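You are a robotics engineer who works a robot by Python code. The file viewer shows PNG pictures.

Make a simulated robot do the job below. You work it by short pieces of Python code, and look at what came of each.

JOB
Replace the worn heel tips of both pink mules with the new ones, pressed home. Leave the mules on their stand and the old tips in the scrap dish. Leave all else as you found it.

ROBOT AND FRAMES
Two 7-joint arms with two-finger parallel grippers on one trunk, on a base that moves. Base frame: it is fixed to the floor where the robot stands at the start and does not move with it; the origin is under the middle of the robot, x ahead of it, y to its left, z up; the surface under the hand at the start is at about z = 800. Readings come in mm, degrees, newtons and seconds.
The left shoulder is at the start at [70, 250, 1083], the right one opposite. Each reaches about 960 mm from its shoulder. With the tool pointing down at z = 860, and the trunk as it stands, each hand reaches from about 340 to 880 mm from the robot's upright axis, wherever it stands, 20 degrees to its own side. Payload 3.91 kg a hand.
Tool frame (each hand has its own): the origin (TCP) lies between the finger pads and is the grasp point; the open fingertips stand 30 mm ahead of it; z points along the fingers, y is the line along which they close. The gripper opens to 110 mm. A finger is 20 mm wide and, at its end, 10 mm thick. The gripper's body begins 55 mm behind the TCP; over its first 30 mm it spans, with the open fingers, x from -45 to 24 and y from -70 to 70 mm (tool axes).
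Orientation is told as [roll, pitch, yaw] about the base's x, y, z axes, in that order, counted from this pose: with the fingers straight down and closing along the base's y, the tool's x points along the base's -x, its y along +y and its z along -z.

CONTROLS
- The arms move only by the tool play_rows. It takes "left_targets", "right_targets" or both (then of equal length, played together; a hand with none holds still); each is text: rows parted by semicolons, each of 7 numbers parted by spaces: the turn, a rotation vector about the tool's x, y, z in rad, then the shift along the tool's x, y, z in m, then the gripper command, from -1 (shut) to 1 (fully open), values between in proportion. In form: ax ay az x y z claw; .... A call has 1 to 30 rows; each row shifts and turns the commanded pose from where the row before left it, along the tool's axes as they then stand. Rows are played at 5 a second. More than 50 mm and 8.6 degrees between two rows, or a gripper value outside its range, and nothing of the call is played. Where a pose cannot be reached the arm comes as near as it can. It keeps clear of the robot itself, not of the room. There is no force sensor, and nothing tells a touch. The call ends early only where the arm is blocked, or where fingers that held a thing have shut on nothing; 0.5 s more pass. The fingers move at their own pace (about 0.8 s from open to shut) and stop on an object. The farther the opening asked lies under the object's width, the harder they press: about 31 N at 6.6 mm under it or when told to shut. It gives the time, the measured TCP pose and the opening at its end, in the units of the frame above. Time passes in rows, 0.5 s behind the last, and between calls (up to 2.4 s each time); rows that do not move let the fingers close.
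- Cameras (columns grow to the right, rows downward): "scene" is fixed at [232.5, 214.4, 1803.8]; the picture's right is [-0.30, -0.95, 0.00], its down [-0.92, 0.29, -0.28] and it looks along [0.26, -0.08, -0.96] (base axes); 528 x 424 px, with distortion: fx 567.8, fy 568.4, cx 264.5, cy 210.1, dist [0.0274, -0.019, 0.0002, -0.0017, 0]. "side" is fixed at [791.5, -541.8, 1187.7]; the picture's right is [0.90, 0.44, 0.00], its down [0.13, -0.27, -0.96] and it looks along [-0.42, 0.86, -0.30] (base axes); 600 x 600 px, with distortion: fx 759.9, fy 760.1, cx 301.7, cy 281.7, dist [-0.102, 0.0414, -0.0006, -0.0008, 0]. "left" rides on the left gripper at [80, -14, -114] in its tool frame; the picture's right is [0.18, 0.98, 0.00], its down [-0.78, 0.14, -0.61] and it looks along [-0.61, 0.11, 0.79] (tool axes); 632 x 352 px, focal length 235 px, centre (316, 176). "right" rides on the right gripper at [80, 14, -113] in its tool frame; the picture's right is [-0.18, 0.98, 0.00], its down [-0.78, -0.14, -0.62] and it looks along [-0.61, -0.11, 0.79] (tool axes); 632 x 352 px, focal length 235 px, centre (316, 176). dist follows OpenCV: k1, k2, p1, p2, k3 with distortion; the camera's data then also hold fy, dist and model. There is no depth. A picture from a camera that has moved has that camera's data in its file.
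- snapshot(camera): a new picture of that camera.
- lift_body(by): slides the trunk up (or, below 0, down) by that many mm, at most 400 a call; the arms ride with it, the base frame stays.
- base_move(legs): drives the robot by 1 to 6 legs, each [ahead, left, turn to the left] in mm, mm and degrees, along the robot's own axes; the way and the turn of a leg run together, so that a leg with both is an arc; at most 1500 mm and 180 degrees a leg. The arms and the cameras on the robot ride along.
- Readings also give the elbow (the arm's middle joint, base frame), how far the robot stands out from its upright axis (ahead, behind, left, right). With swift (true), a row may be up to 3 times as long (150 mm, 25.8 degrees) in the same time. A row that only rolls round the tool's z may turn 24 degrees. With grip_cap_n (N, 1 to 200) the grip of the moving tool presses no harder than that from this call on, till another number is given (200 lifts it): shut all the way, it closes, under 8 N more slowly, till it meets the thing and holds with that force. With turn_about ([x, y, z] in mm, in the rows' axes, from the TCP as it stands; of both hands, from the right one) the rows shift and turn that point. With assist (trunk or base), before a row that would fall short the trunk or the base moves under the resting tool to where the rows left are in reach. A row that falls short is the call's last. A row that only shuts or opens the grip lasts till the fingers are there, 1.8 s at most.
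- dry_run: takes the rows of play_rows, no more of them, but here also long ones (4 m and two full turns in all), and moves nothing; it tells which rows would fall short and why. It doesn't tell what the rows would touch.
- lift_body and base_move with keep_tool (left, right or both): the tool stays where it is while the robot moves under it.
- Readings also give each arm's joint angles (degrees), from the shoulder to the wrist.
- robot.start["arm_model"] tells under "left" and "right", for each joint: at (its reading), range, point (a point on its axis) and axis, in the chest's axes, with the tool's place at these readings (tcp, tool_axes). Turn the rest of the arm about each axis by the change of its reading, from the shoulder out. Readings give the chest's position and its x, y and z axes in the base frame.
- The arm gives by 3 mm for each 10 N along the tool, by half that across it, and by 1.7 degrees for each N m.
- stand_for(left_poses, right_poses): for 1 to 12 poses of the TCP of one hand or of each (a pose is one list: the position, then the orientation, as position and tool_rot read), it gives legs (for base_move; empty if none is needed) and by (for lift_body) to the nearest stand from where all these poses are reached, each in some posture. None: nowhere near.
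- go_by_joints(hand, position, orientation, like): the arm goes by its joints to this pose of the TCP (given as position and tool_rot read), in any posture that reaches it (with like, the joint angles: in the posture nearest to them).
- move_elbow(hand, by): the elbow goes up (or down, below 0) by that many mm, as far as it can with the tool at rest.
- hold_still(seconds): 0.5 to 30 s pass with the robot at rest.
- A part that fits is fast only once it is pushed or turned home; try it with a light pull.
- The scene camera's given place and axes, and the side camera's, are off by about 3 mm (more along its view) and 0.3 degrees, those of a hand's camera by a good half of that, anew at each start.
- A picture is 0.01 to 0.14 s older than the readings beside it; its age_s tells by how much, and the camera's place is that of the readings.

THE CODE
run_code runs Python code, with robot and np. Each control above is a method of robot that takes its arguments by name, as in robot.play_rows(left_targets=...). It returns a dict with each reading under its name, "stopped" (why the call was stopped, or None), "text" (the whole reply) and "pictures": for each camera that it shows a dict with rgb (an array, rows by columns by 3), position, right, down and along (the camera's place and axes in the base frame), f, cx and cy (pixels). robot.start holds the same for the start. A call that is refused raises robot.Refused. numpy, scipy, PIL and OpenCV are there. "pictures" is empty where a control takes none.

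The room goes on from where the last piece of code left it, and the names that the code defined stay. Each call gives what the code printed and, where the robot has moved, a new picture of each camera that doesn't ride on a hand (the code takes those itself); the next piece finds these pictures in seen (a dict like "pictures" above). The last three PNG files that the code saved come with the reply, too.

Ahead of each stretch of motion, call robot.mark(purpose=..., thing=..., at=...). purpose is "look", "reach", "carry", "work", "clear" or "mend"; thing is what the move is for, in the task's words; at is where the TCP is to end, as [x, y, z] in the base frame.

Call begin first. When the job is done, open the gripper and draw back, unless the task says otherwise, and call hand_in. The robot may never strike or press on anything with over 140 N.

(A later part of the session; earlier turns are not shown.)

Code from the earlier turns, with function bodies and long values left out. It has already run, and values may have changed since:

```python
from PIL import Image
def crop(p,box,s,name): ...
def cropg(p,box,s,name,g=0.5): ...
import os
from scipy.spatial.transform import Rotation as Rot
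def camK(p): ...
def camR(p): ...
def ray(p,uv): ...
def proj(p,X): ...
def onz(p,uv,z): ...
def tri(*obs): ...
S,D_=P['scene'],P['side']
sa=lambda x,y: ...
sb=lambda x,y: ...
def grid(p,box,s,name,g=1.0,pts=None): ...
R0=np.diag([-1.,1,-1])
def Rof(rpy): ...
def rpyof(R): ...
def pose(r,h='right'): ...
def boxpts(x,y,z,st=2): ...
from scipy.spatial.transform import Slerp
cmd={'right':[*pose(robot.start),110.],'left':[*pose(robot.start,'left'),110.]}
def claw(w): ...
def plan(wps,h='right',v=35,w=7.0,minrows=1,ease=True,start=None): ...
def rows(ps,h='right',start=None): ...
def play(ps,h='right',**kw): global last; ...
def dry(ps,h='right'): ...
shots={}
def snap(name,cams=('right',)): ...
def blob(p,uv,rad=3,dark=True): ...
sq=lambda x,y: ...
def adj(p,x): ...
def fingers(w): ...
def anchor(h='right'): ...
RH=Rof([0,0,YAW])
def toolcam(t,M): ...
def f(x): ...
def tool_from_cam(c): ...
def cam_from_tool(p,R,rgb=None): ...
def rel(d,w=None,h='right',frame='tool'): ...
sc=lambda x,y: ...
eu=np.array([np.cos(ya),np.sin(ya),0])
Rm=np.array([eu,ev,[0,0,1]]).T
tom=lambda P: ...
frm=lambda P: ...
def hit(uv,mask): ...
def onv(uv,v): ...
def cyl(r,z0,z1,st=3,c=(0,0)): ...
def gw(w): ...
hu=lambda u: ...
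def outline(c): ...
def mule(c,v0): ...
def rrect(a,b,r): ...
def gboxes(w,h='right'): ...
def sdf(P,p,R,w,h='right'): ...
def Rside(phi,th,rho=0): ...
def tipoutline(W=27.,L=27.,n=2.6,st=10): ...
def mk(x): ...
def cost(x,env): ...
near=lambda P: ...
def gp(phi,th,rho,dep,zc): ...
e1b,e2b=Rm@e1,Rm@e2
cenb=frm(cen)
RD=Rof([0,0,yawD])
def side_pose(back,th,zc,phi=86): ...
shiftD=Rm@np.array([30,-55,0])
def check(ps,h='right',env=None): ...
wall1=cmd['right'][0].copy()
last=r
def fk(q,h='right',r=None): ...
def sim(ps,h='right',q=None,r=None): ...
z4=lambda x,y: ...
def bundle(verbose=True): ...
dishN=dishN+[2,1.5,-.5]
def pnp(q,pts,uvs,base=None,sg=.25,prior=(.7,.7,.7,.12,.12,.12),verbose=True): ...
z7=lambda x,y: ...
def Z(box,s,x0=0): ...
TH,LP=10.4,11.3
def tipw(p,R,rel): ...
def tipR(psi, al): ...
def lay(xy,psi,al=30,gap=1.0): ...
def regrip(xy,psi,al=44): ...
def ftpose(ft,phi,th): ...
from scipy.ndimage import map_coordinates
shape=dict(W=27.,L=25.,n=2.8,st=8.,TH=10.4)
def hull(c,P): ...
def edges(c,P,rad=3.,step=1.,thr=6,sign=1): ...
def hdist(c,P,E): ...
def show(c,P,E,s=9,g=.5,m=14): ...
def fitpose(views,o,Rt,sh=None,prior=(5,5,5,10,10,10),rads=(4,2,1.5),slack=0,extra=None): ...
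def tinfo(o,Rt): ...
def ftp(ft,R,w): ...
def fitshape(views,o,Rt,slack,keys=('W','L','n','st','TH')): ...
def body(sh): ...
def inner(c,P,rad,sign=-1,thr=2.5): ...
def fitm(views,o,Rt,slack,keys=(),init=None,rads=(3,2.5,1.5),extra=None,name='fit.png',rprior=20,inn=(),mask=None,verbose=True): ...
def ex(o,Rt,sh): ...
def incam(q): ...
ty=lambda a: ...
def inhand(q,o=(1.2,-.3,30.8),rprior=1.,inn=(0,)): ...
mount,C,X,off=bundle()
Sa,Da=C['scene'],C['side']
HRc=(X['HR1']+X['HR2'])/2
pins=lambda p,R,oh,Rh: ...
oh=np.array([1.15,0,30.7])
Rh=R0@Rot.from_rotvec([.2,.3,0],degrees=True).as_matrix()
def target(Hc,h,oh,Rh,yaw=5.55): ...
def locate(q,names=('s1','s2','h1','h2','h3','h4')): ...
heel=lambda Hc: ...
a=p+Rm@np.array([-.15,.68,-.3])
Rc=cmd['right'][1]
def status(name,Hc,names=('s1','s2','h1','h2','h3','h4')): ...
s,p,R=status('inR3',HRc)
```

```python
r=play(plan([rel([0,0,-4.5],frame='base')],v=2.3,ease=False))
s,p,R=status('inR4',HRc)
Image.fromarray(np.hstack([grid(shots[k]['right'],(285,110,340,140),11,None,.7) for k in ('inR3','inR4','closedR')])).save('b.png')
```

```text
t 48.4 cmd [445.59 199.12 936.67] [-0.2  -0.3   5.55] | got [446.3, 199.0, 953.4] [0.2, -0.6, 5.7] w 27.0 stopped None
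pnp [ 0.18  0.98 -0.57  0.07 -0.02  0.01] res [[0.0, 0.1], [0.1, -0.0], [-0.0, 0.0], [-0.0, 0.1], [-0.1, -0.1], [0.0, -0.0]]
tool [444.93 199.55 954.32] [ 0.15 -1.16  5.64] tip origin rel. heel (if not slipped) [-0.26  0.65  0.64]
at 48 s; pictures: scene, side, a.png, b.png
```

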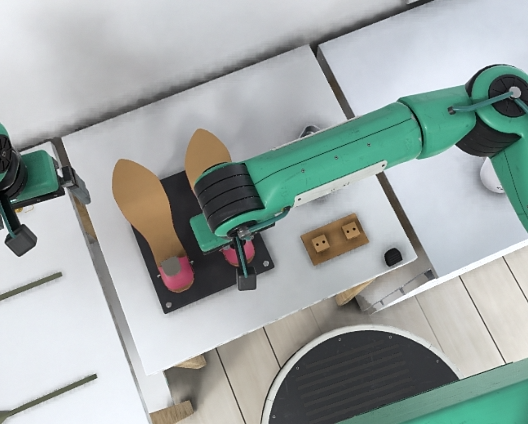

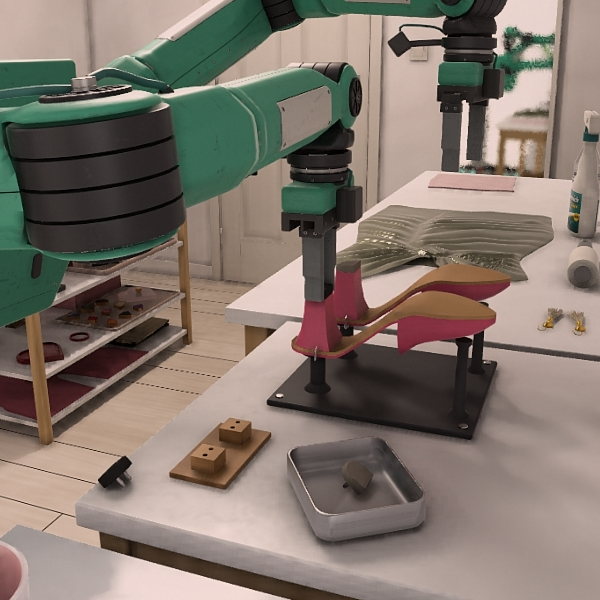

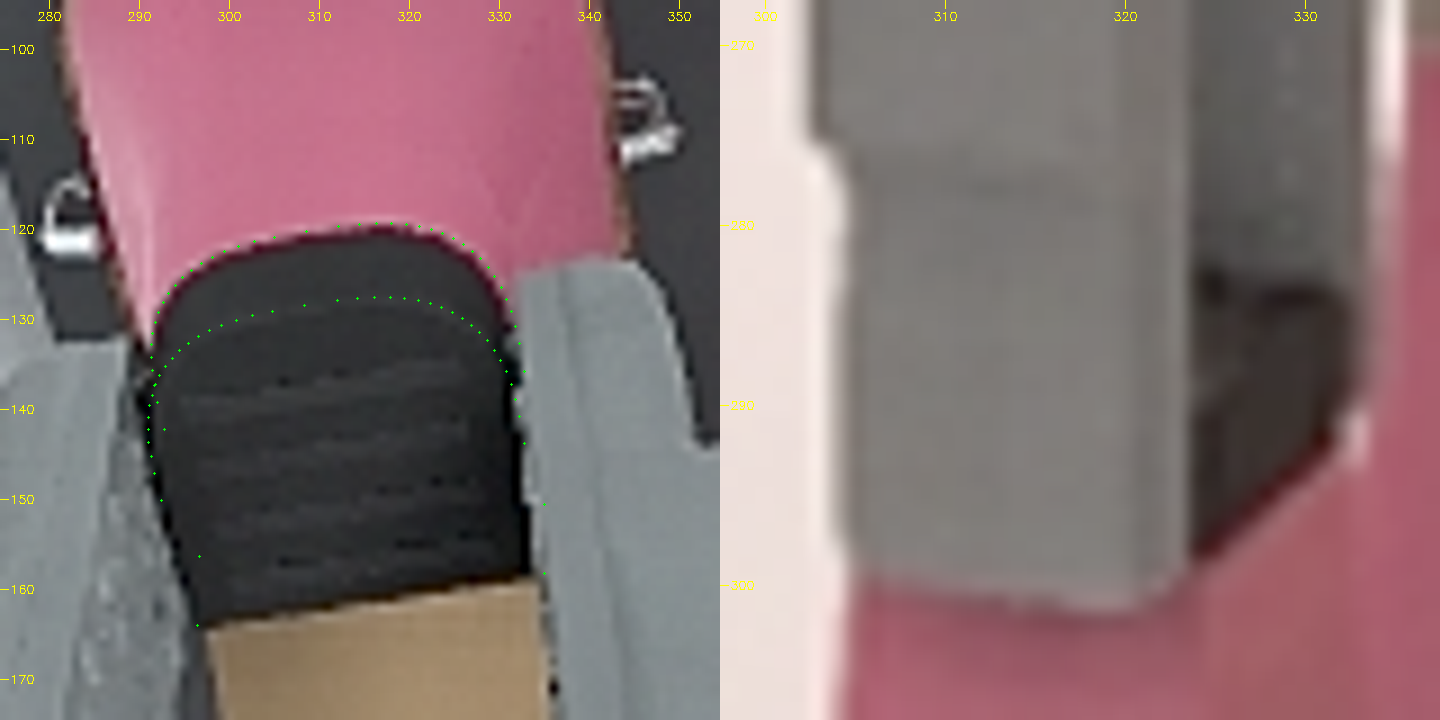

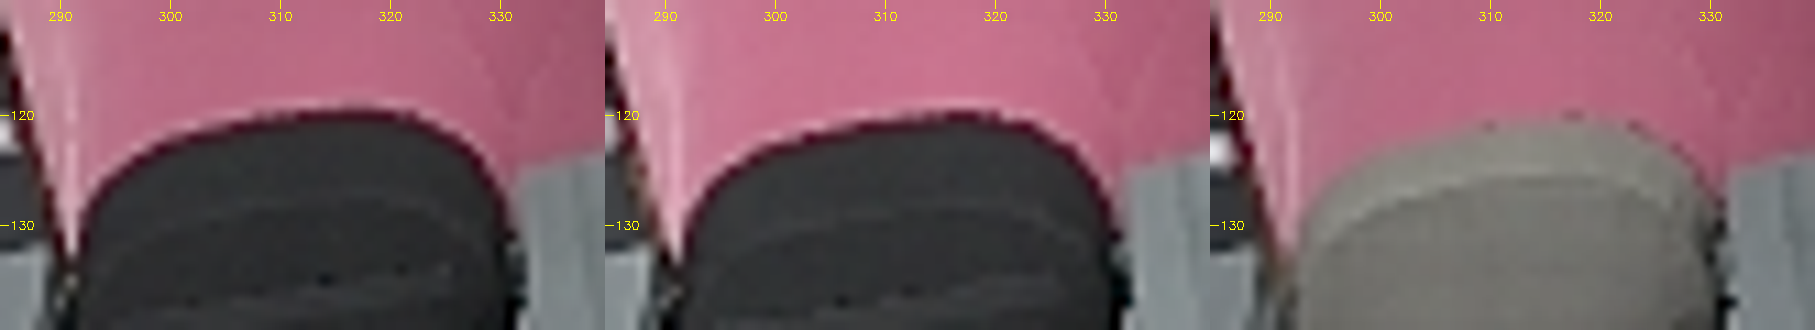

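```python
robot.mark(purpose='work',thing='new heel tip of the right mule, light pull',at=[446,199,957])
a=cmd['right'][0].copy(); Rc=cmd['right'][1]
r=play([[np.r_[a[:2],z],Rc,0] for z in (943,949,953,955,956.8)])
s,p,R=status('pullR2',HRc)
```

```text
t 49.5 cmd [445.59 199.12 956.8 ] [-0.2  -0.3   5.55] | got [446.7, 199.2, 953.5] [0.1, -0.1, 5.8] w 26.7 stopped None
pnp [ 0.16  0.11  0.4   0.03  0.04 -0.19] res [[-0.1, -0.3], [0.0, 0.2], [-0.0, -0.0], [0.1, 0.0], [0.0, 0.0], [-0.1, 0.0]]
tool [446.1  199.3  953.85] [-0.08 -0.5   5.6 ] tip origin rel. heel (if not slipped) [0.53 0.18 0.17]
at 50 s; pictures: scene, side, a.png
```

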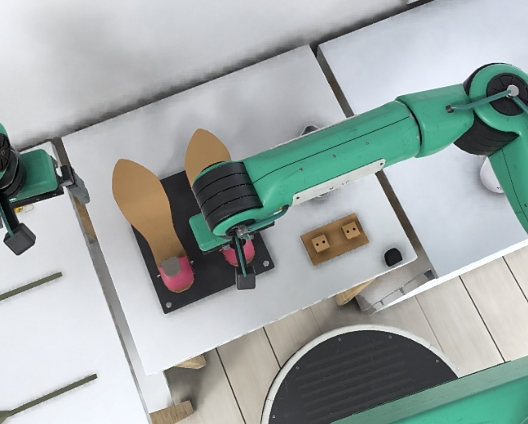

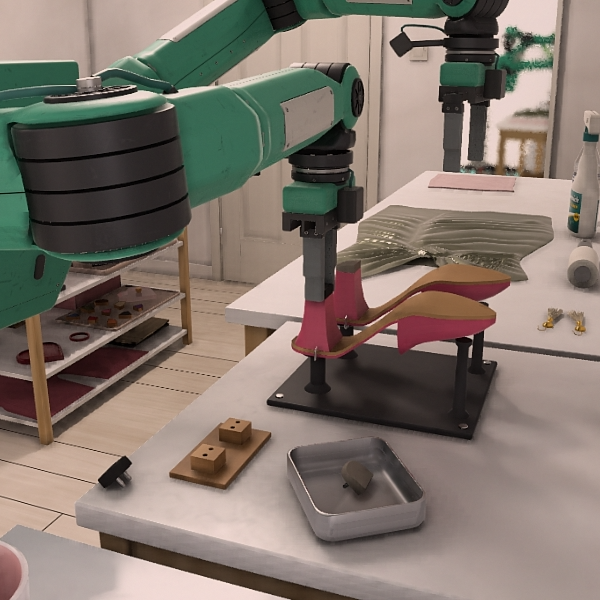

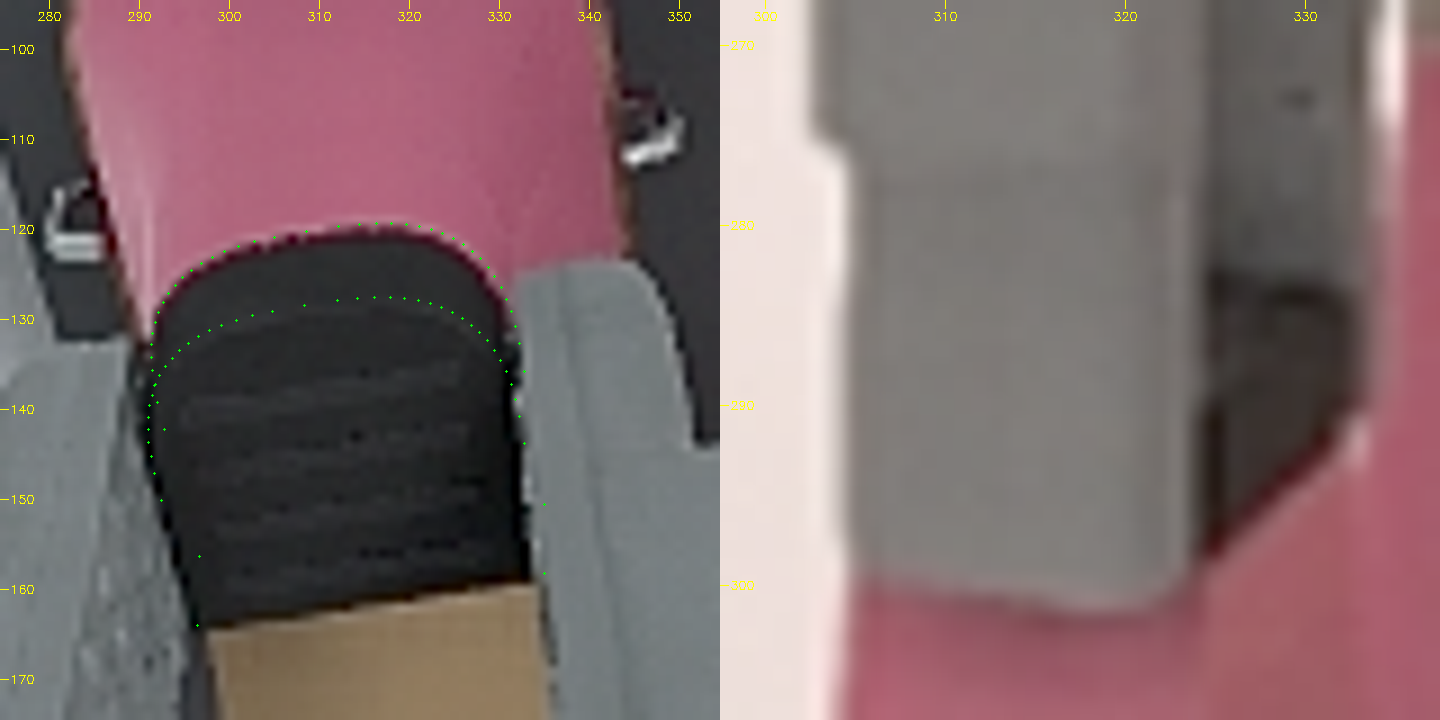

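```python
robot.mark(purpose='clear',thing='new heel tip of the right mule',at=[446,199,995])
a=cmd['right'][0].copy(); a[2]=955
r=play([[a,Rc,0],[a,Rc,44]]+plan([(a+[0,0,40],RH,44)],v=16,start=[a,Rc,44]))
s=snap('doneR',('right','side','scene')); c=locate(s['right']); p,R=tool_from_cam(c); print(p,rpyof(R))
Rz=Rot.from_euler('z',5.55,degrees=True).as_matrix()
Image.fromarray(np.hstack([grid(s['side'],(298,275,338,310),16,None,.6),grid(D_,(298,275,338,310),16,None,.6),grid(c,(280,80,350,150),8,None,.6,body(shape)@Rz.T+HRc)])).save('a.png')
print('base rim',[onz(Sa,uv,200) for uv in [(350,325),(275,380),(455,375)]])
print('legs',[ (onz(Sa,uv,0),onz(Sa,uv,750)) for uv in [(200,362),(186,409),(341,300)]], 'left table edge',onz(Sa,(152,420),800))
print(last['text'])
```

```text
t 51.6 cmd [445.59 199.12 995.  ] [0.  0.  5.4] | got [445.0, 198.4, 994.7] [0.1, 0.4, 5.9] w 43.8 stopped None
pnp [ 0.17  0.24  0.17  0.05  0.02 -0.14] res [[-0.1, 0.2], [0.0, 0.0], [0.1, -0.0], [0.1, 0.0], [-0.0, -0.1], [-0.1, -0.1]]
[445.78 199.12 995.18] [ 0.08 -0.01  5.65]
base rim [array([289.49, -47.41, 200.  ]), array([213.7 , 195.88, 200.  ]), array([  79.39, -272.81,  200.  ])]
legs [(array([331.09, 396.18,   0.  ]), array([290.68, 321.89, 750.  ])), (array([213.37, 472.55,   0.  ]), array([221.85, 366.55, 750.  ])), (array([377.93, -79.83,   0.  ]), array([318.06,  43.59, 750.  ]))] left table edge [223.05 417.6  800.  ]
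t: 51.6
left_position: [537.6, 445.2, 1074.9]
left_tool_rot: [-0.1, 0.1, 0.0]
left_width: 109.9
left_joint angles: [-26.9, 123.6, 31.9, 98.1, 119.3, -86.4, 24.0]
left_elbow: [189.8, 577.9, 1280.3]
right_position: [445.0, 198.4, 994.7]
right_tool_rot: [0.1, 0.4, 5.9]
right_width: 43.8
right_joint angles: [97.7, -8.6, -82.1, 86.0, -82.7, 97.0, -90.2]
right_elbow: [458.7, -168.7, 1137.1]
right joints allow a turn about the tool's z of: [280.0, -80.0]
trunk travel left (down, up): [-518.0, 422.0]
robot x, y, heading: [-2.0, 3.6, -0.1]
stands out: [590.0, 290.0, 665.0, 315.0]
chest position: [4.7, 3.4, 1083.5]
chest axes: [[1.0, 0.0, -0.0036], [0.0, 1.0, -0.0022], [0.0036, 0.0022, 1.0]]
at 52 s; pictures: scene, side, a.png
```

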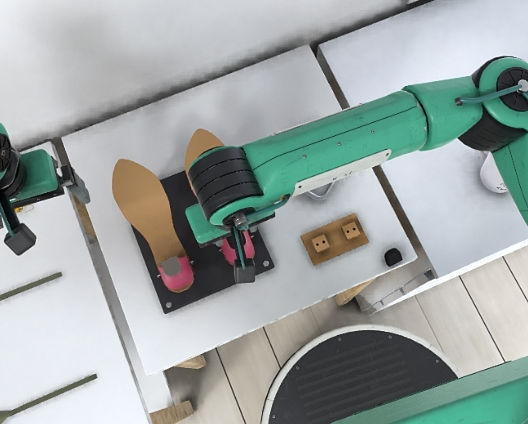

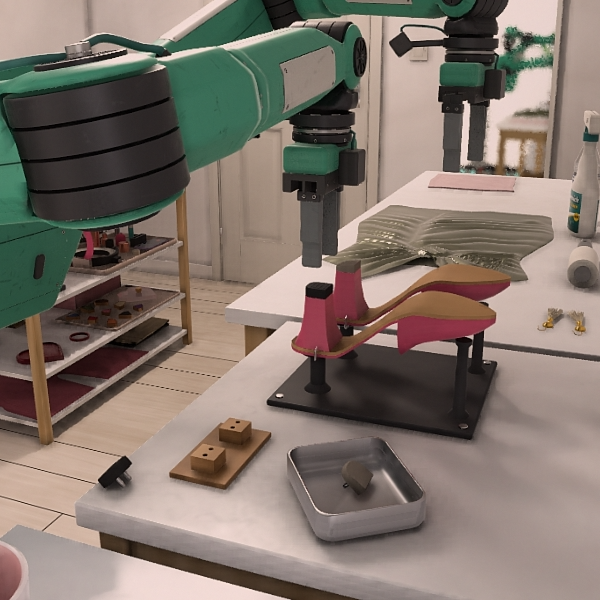

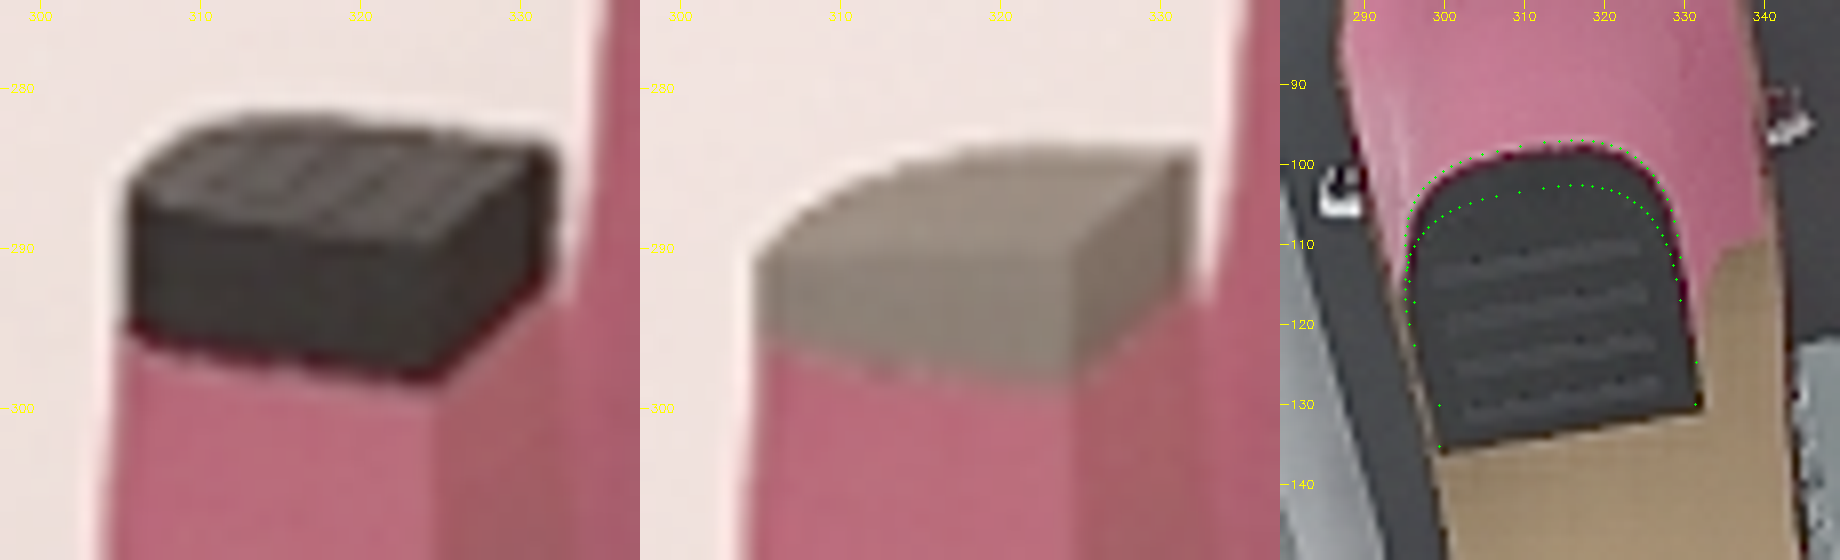

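```python
sdv=adj(s['side'],off['side'])
_,o5,Rt5,_=fitm([c,sdv],HRc+.4*eu,Rz,[.05,.05],rads=(2,1.5),rprior=2); print((o5-HRc)@Rm,Rot.from_matrix(Rz.T@Rt5).as_rotvec(degrees=True))
print(proj(c,[X['Rfr'],X['Rfl']]))
# tip A
os.rename('fit.png','a.png')
RtA=Rot.from_euler('z',190,degrees=True).as_matrix()@Rot.from_euler('y',45,degrees=True).as_matrix()
oA=(X['Ap1']+X['Ap2'])/2+LP*RtA[:,2]
_,oA,RtA,dv=fitm([Sa,Da,C['r2']],oA,RtA,[.4,.4,.7],rads=(4,2,1.5)); tinfo(oA,RtA)
RA=RtA@R0; pA=oA+RtA@np.array([1,0,30.8]); print(pA,rpyof(RA))
HLc=HRc+(X['Lfr']+X['Lfl']-X['Rfr']-X['Rfl'])/2; print(HLc)
r=robot.stand_for(right_poses=[[*pA,*rpyof(RA)],[*(pA+30*RtA[:,2]),*rpyof(RA)],[*(HLc+[0,0,10]),0,0,5.5],[*(HLc+[0,0,80]),0,0,5.5],[*wall1,0,0,-48.4]]); print(r['text'])
```

```text
x [-0.05  0.02  0.67 -0.27  0.17  0.16  0.02  0.02  0.06 -0.02 -0.02 -0.06] 
sd [0.09 0.08 0.11 0.34 0.56 0.38 0.05 0.06 0.1  0.05 0.06 0.1 ] [0.2, 0.1] [0, 0]
[0.35 0.02 0.67] [-0.25  0.2   0.16]
[[299.72 135.82]
 [331.95 130.35]]
x [ 0.2  -0.08 -0.31  0.03  1.82  0.44 -0.31 -0.07 -0.01  0.19 -0.1  -0.05
  0.24  0.71  0.18] 
sd [0.37 0.35 0.43 0.62 0.24 0.53 0.38 0.35 0.4  0.38 0.38 0.39 0.37 0.67
 0.58] [0.1, 0.11, 0.13] [0, 0, 0]
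tip [361.42 -58.99 808.38] tilt 43.2 az of tread -169.2 flat edge slope -0.4 zmin body/pins 800.1 799.1
[339.98 -63.07 830.14] [  -0.49   43.22 -169.9 ]
[433.94 308.09 922.99]
legs: [[0.0, 75.0, 0.0]]
by: 200.0
at 52 s; pictures: scene, side, a.png, fit.png
```

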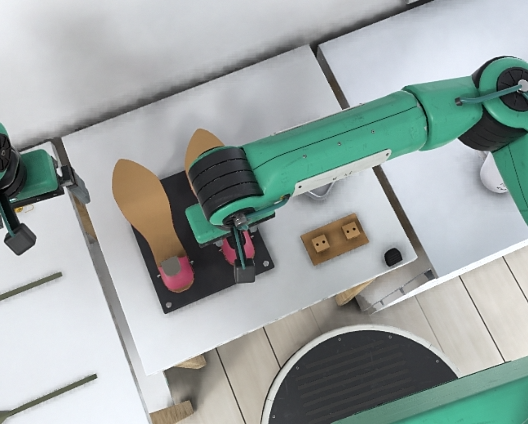

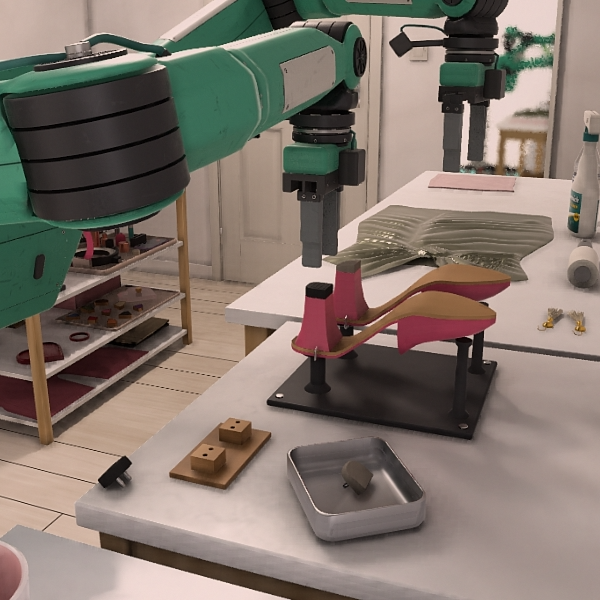

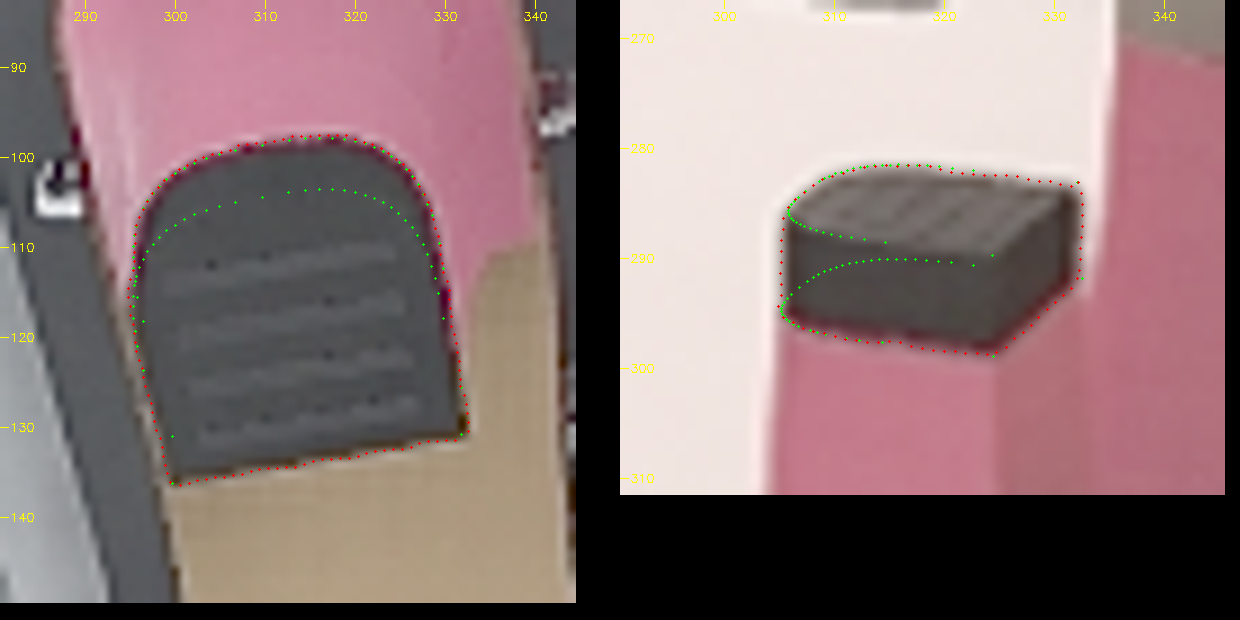

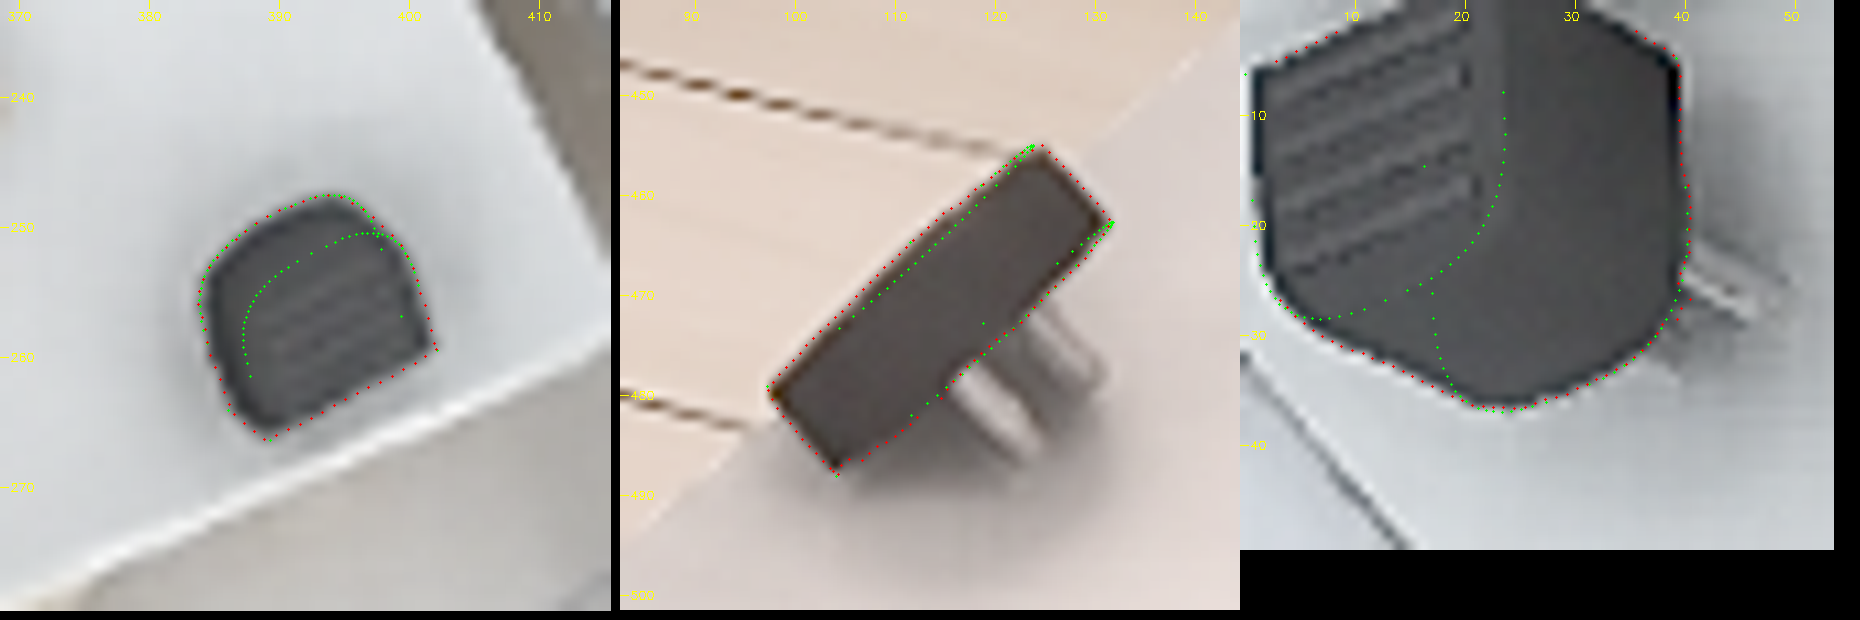

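```python
def faredge(img,u0,u1,vr):
    g=img['rgb'].astype(float)[...,1]; out=[]
    for u in range(u0,u1):
        k=np.arange(*vr,.02); v=map_coordinates(g[:,u],[k],order=3); out.append(k[np.argmin(np.gradient(v))])
    return np.array(out)
bare=np.mean([faredge(shots[k]['side'],310,331,(287,295)) for k in ('hovR2','laidB','layB')],0); new=faredge(shots['doneR']['side'],310,331,(278,286))
def modeledge(P,us):
    H=hull(Da,P); i,j=np.argmin(H[:,0]),np.argmax(H[:,0]); H=np.roll(H,-i,0); j=(j-i)%len(H); a=H[:j+1]; return np.interp(us,a[:,0],a[:,1])
Bd=body(shape)@Rz.T+HRc+.35*eu; us=np.arange(310,331)
print('bare heel px',(bare-modeledge(Bd[:43],us)),'\nnew tip px',(new-modeledge(Bd[43:],us)), 'px per mm',proj(Da,HRc)[0,1]-proj(Da,HRc+[0,0,1])[0,1])
def seam(img):
    a=img['rgb'].astype(float); g=a[...,0]-a[...,1]; out=[]
    for u in range(308,323):
        col=g[292:304,u]; lo,hi=col[:2].mean(),col[-3:].mean(); out.append(303.5-((col-lo)/(hi-lo)).sum())
    return np.array(out)
print(seam(D_),seam(shots['doneR']['side']),(seam(D_)-seam(shots['doneR']['side'])).mean())
```

```text
bare heel px [-0.55 -0.42 -0.37 -0.27 -0.17 -0.28  1.3  -0.25 -0.09  0.58  0.57  0.44
 -0.17 -0.3  -0.41 -0.46 -0.34 -0.29 -0.24 -0.27 -0.36] 
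new tip px [-0.46 -0.28 -0.43 -0.61 -0.51 -0.45 -0.43 -0.45 -0.51 -0.48 -0.06  0.02
 -0.09 -0.14 -0.24 -0.25 -0.38 -0.32 -0.05 -0.2  -0.24] px per mm 0.844920445967432
[296.75 297.02 297.19 297.31 297.59 297.76 297.83 297.91 298.03 298.1
 298.11 298.3  298.41 298.64 298.71] [296.64 296.91 297.02 297.18 297.31 297.51 297.61 297.7  297.82 298.01
 298.16 298.33 298.44 298.55 298.57] 0.12636563644579535
at 52 s; pictures: none, as the robot has not moved
```

```python
robot.mark(purpose='reach',thing='worn heel tip of the left mule',at=(HLc+[1,0,31.5]).round(0).tolist())
r=robot.base_move(legs=[[-10,102,0]]); last=r; print(r['text'])
s=snap('hovL',('right','side')); q=s['right']; qa=adj(q,mount)
grid(qa,(0,0,632,352),2,'a.png',.7,[X[n] for n in X]);
```

```text
t: 53.3
left_position: [526.5, 548.3, 1075.2]
left_tool_rot: [0.0, 0.1, 0.1]
left_width: 109.9
left_joint angles: [-26.9, 123.6, 31.9, 98.1, 119.3, -86.4, 24.1]
left_elbow: [172.7, 680.5, 1281.7]
right_position: [435.1, 302.1, 994.4]
right_tool_rot: [0.1, 0.4, 5.9]
right_width: 43.8
right_joint angles: [97.7, -8.6, -82.1, 86.1, -82.7, 97.0, -90.1]
right_elbow: [446.9, -67.2, 1138.0]
trunk travel left (down, up): [-518.0, 422.0]
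robot x, y, heading: [-10.5, 99.2, 0.0]
stands out: [590.0, 290.0, 664.0, 316.0]
chest position: [-6.0, 103.8, 1082.8]
chest axes: [[1.0, 0.0019, -0.0036], [-0.0019, 1.0, -0.0018], [0.0036, 0.0018, 1.0]]
at 53 s; pictures: scene, side, a.png
```

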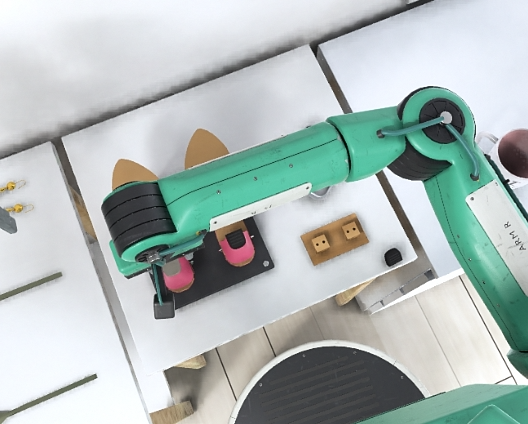

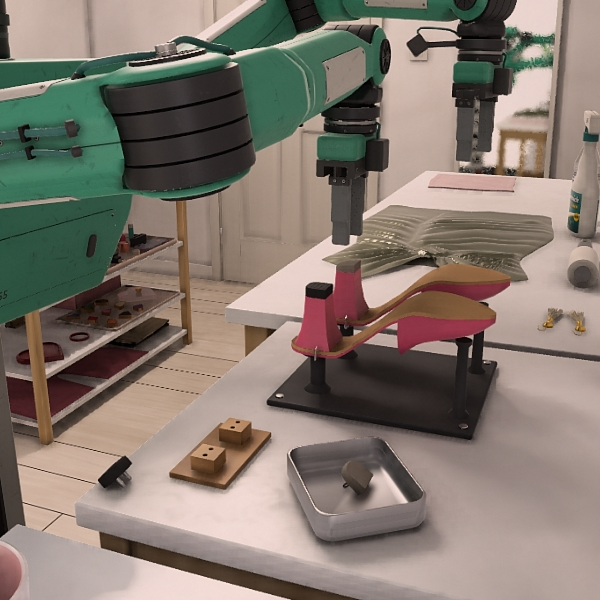

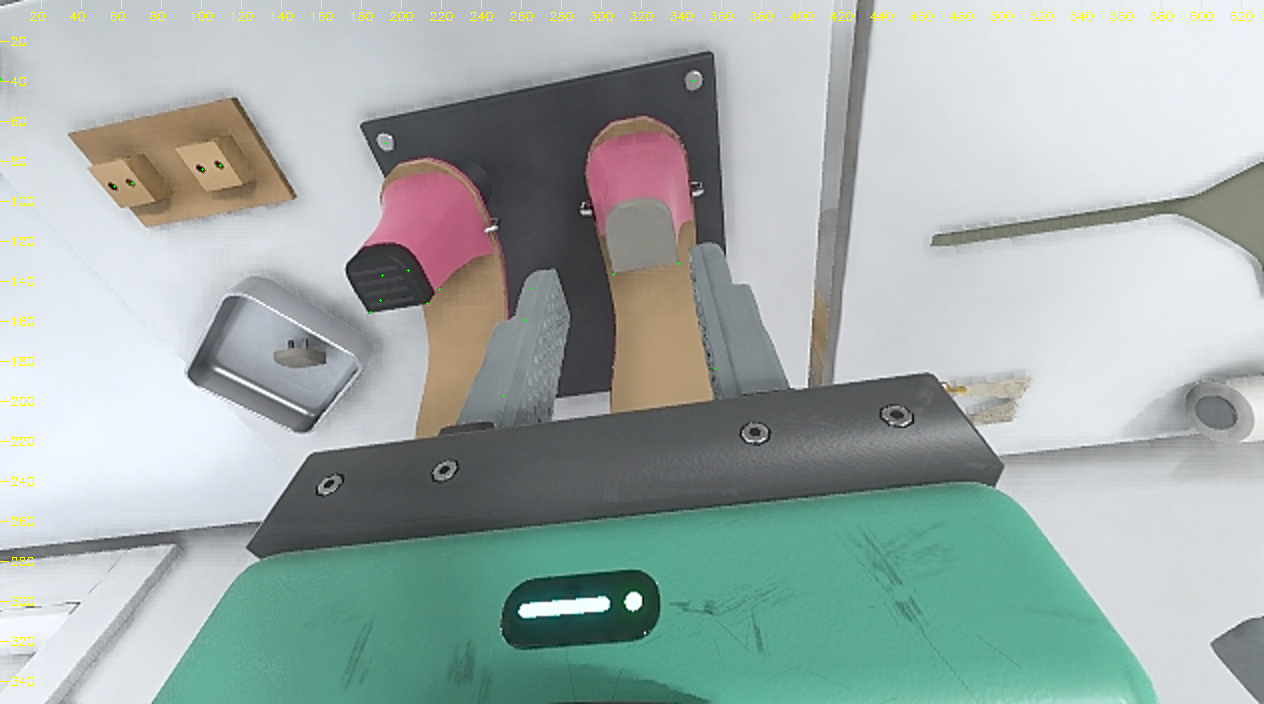

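```python
c=locate(q); p,R=tool_from_cam(c); print(p,rpyof(R))
grid(c,(290,85,355,150),14,'a.png',.8,[X['Lfr'],X['Lfl']]); print(proj(c,[X['Lfr'],X['Lfl']]))
```

```text
pnp [-0.44 -0.1   1.33  0.05  0.   -0.07] res [[-0.1, 0.2], [-0.2, 0.0], [0.1, -0.0], [0.1, -0.1], [0.1, -0.1], [-0.1, -0.1]]
[433.97 302.41 995.32] [ 0.06 -0.04  5.85]
[[306.78 136.22]
 [339.17 131.  ]]
at 53 s; pictures: a.png
```

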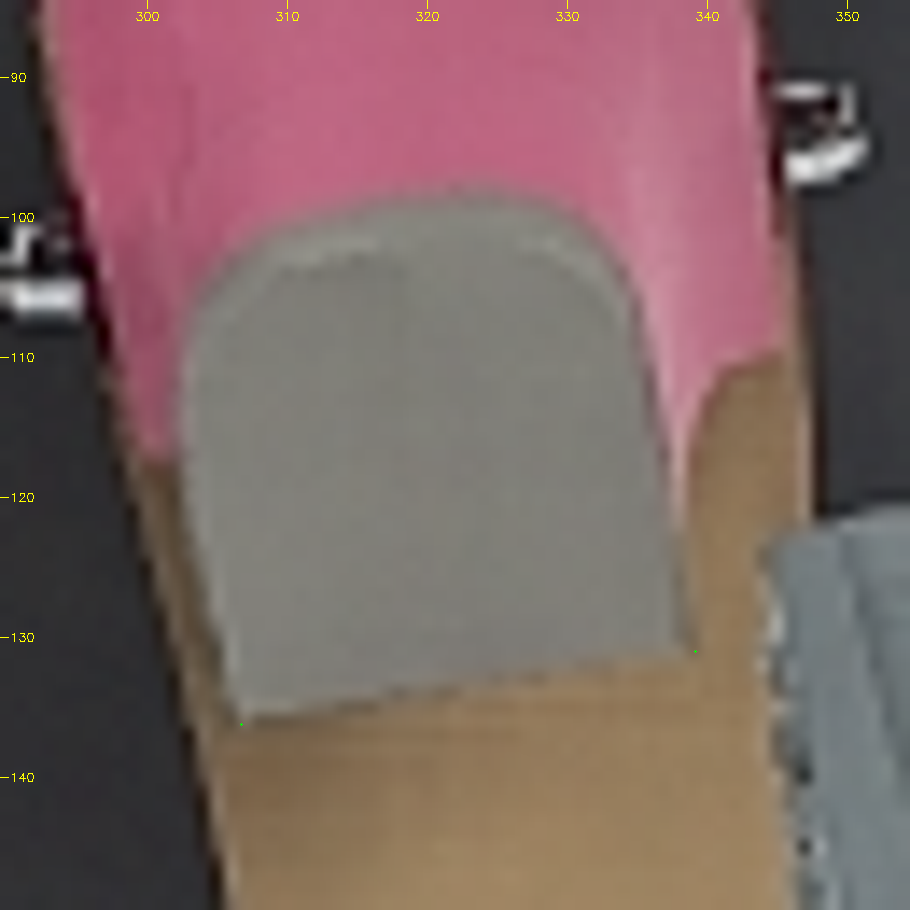

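```python
cmd['right']=[p,R,44]; RH=Rof([0,0,5.55])
g=HLc+.6*eu+[0,0,31.5]
ps=plan([(g+[0,0,18],RH,40),(g,RH,38)],v=16)
r=play(ps+[[g,RH,38],[g,RH,0]])
s=snap('closedL',('right','side')); c=locate(s['right']); p,R=tool_from_cam(c); print((p-g)@Rm,rpyof(R))
assert 26<last['right_width']<28 and abs(p[2]-g[2])<1.5
robot.mark(purpose='work',thing='worn heel tip of the left mule',at=(g+[0,0,15]).round(0).tolist())
r=play(plan([rel([0,0,15],frame='base')],v=4))
s=snap('pullL',('right','side'))
Image.fromarray(np.hstack([grid(s['side'],(320,230,380,290),12,None,.8),grid(s['right'],(265,90,355,180),8,None,.8)])).save('a.png')
```

```text
t 55.1 cmd [434.54 308.15 954.49] [0.   0.   5.55] | got [435.0, 308.8, 954.5] [-0.1, 0.6, 5.4] w 26.8 stopped None
pnp [ 0.89  1.08 -1.03  0.07  0.   -0.  ] res [[-0.2, 0.1], [0.3, -0.0], [0.0, 0.2], [0.1, 0.0], [-0.0, -0.0], [-0.1, -0.1]]
[ 0.17  0.69 -0.48] [-0.26  0.22  5.31]
t 56.5 cmd [434.54 308.15 969.49] [0.   0.   5.55] | got [434.4, 308.1, 969.2] [-0.1, 0.6, 5.4] w 26.8 stopped None
at 57 s; pictures: scene, side, a.png
```

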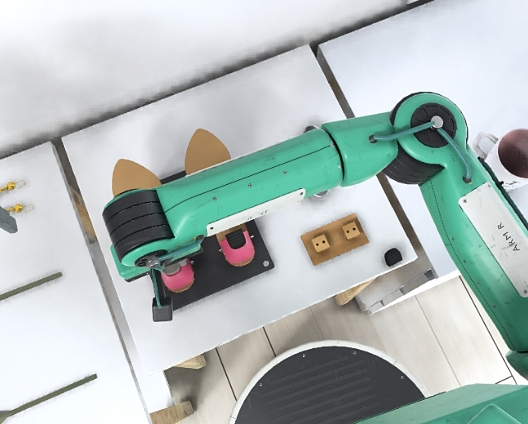

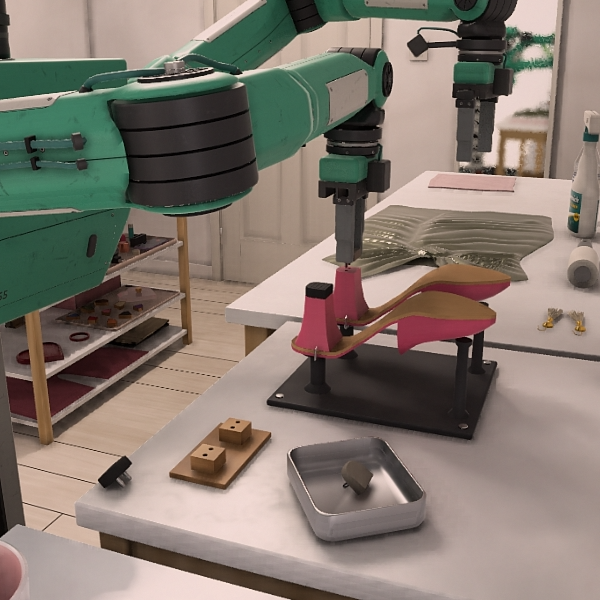

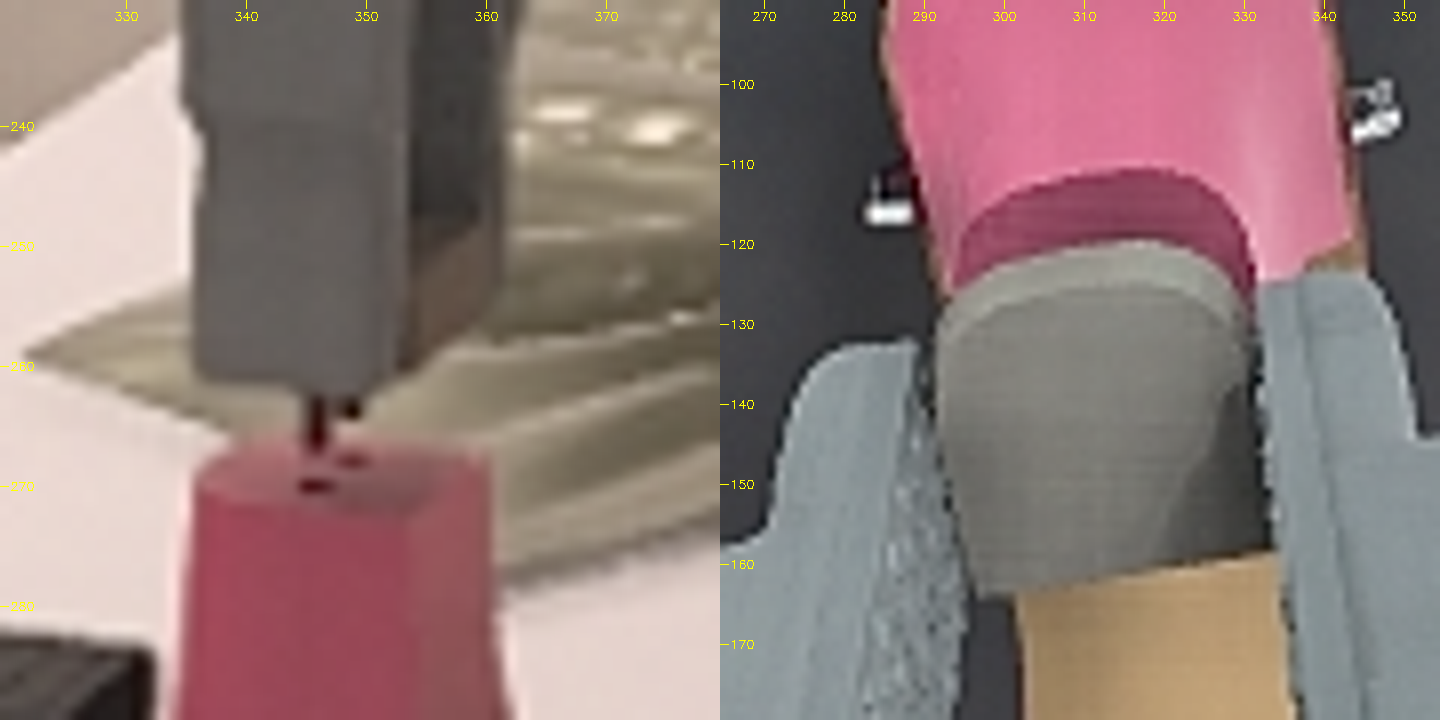

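```python
dcen=cenb+shiftD+[1,1,0]; tgt=dcen-26*e1b; tgt[2]=846
ps=plan([((440,298,997),RH,0),((490,195,1005),Rof([0,0,-12]),0),((570,35,960),Rof([0,0,-42]),0),(tgt+[0,0,45],RD,0),(tgt,RD,0)],v=38); check(ps)
print([pts[3].round() for _,pts in sim(ps)][::3]); d=dry(ps); assert 'every row' in d['text']
robot.mark(purpose='carry',thing='worn heel tip to the scrap dish',at=tgt.round(0).tolist())
r=play(ps)
robot.mark(purpose='clear',thing='worn heel tip in the scrap dish',at=tgt.round(0).tolist())
r=play([rel([0,0,0],42)]); print(r['right_elbow'])
s=snap('dish2',('right','side')); qa=adj(s['right'],mount)
grid(qa,(120,0,560,260),3,'a.png',.7,frm(dishN));
```

```text
clear [(38.1, 4), (48.3, 4), (52.7, 7), (53.8, 7), (61.2, 4), (49.3, 4), (53.4, 4), (70.8, 4), (96.0, 4), (93.9, 4), (65.4, 4), (35.4, 4), (24.6, 4), (16.0, 4)]
[array([ 449.,  -65., 1136.]), array([ 457., -155., 1140.]), array([ 446., -247., 1129.]), array([ 424., -313., 1105.]), array([ 414., -335., 1060.])]
every row is in reach
t 59.9 cmd [585.81  -6.67 846.  ] [  0.     0.   -48.45] | got [583.9, -7.3, 844.1] [-0.3, 0.4, -48.2] w 26.8 stopped None
t 60.5 cmd [585.81  -6.67 846.  ] [  0.     0.   -48.45] | got [583.6, -7.1, 844.2] [-0.4, 0.4, -48.4] w 42.0 stopped None
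[412.5, -338.7, 1052.7]
at 61 s; pictures: scene, side, a.png
```

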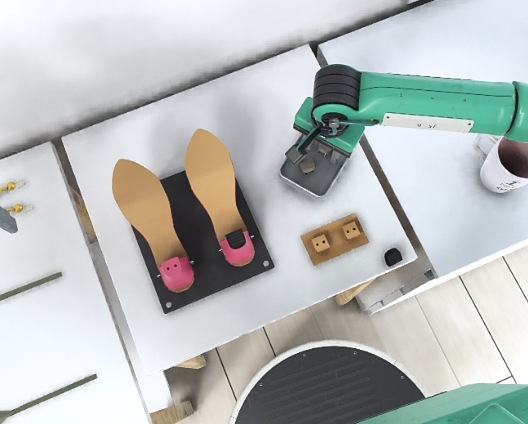

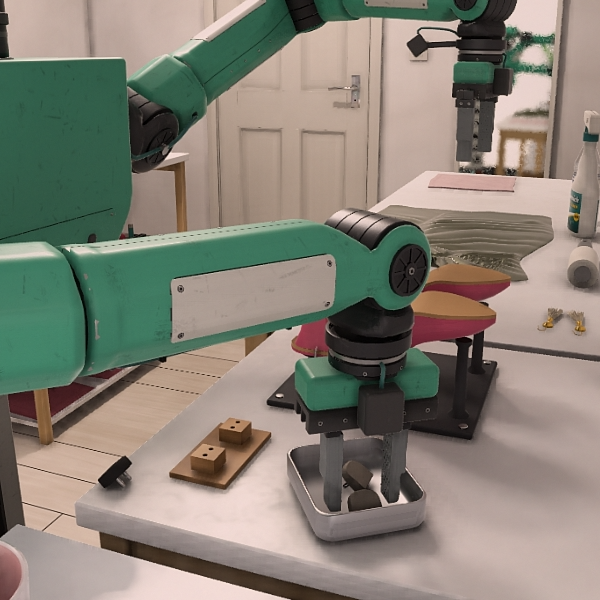

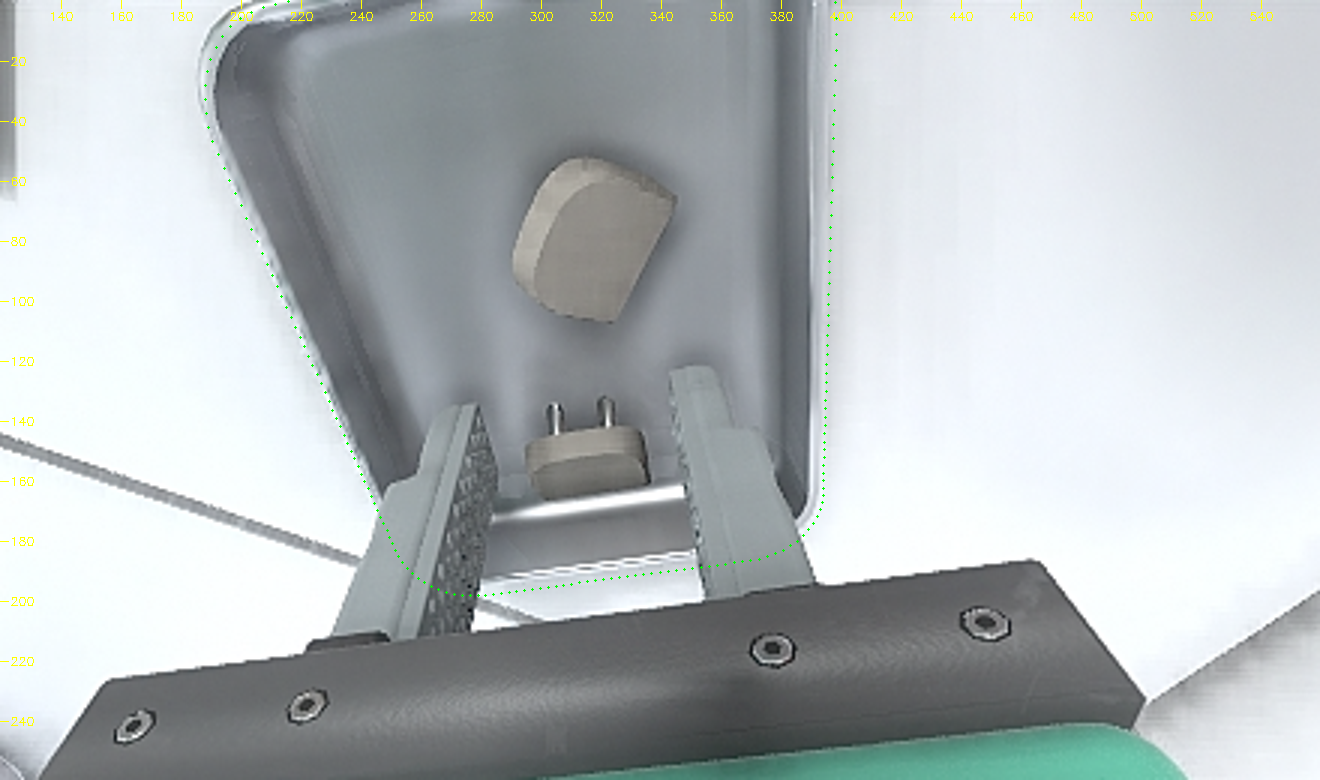

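```python
def anchor2(q):
    p,R=tool_from_cam(adj(q,mount)); p2,R2=pose(last); cmd['right']=[(p+p2)/2,Slerp([0,1],Rot.from_matrix([R,R2]))(.5).as_matrix(),cmd['right'][2]]
anchor2(s['right'])
w1=(tool_from_cam(C['r6'])[0]+pose(shots['wall2']['r'])[0])/2; w1[2]=843; print(w1)
robot.mark(purpose='reach',thing='scrap dish, to put it back',at=w1.round(0).tolist())
r=play(plan([rel([0,0,24],42,frame='base'),(w1+[0,0,26],RD,26),(w1,RD,24)],v=20)+[[w1,RD,24],[w1,RD,0]])
assert 1<last['right_width']<5
robot.mark(purpose='carry',thing='scrap dish, back to its place',at=(w1-shiftD).round(0).tolist())
r=play(plan([(w1-.1*shiftD+[0,0,3],RD,0),(w1-.9*shiftD+[0,0,3],RD,0),(w1-shiftD,RD,0)],v=14))
robot.mark(purpose='clear',thing='scrap dish',at=(w1-shiftD+[0,0,150]).round(0).tolist())
r=play([rel([0,0,0],24)]); print(r['right_elbow'],r['right_joint angles'])
```

```text
[532.46 -19.43 843.  ]
t 62.8 cmd [532.46 -19.43 843.  ] [  0.     0.   -48.45] | got [533.4, -20.9, 843.1] [0.0, 0.3, -48.2] w 2.3 stopped None
t 65.0 cmd [497.37  32.47 843.  ] [  0.     0.   -48.45] | got [498.1, 31.7, 842.5] [0.2, 0.1, -48.3] w 2.3 stopped None
t 65.6 cmd [497.37  32.47 843.  ] [  0.     0.   -48.45] | got [499.2, 33.0, 841.4] [0.1, 0.2, -48.3] w 23.5 stopped None
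[412.8, -331.2, 1050.8] [84.3, 30.2, -91.1, 110.4, -96.1, 87.8, -51.2]
at 66 s; pictures: scene, side
```

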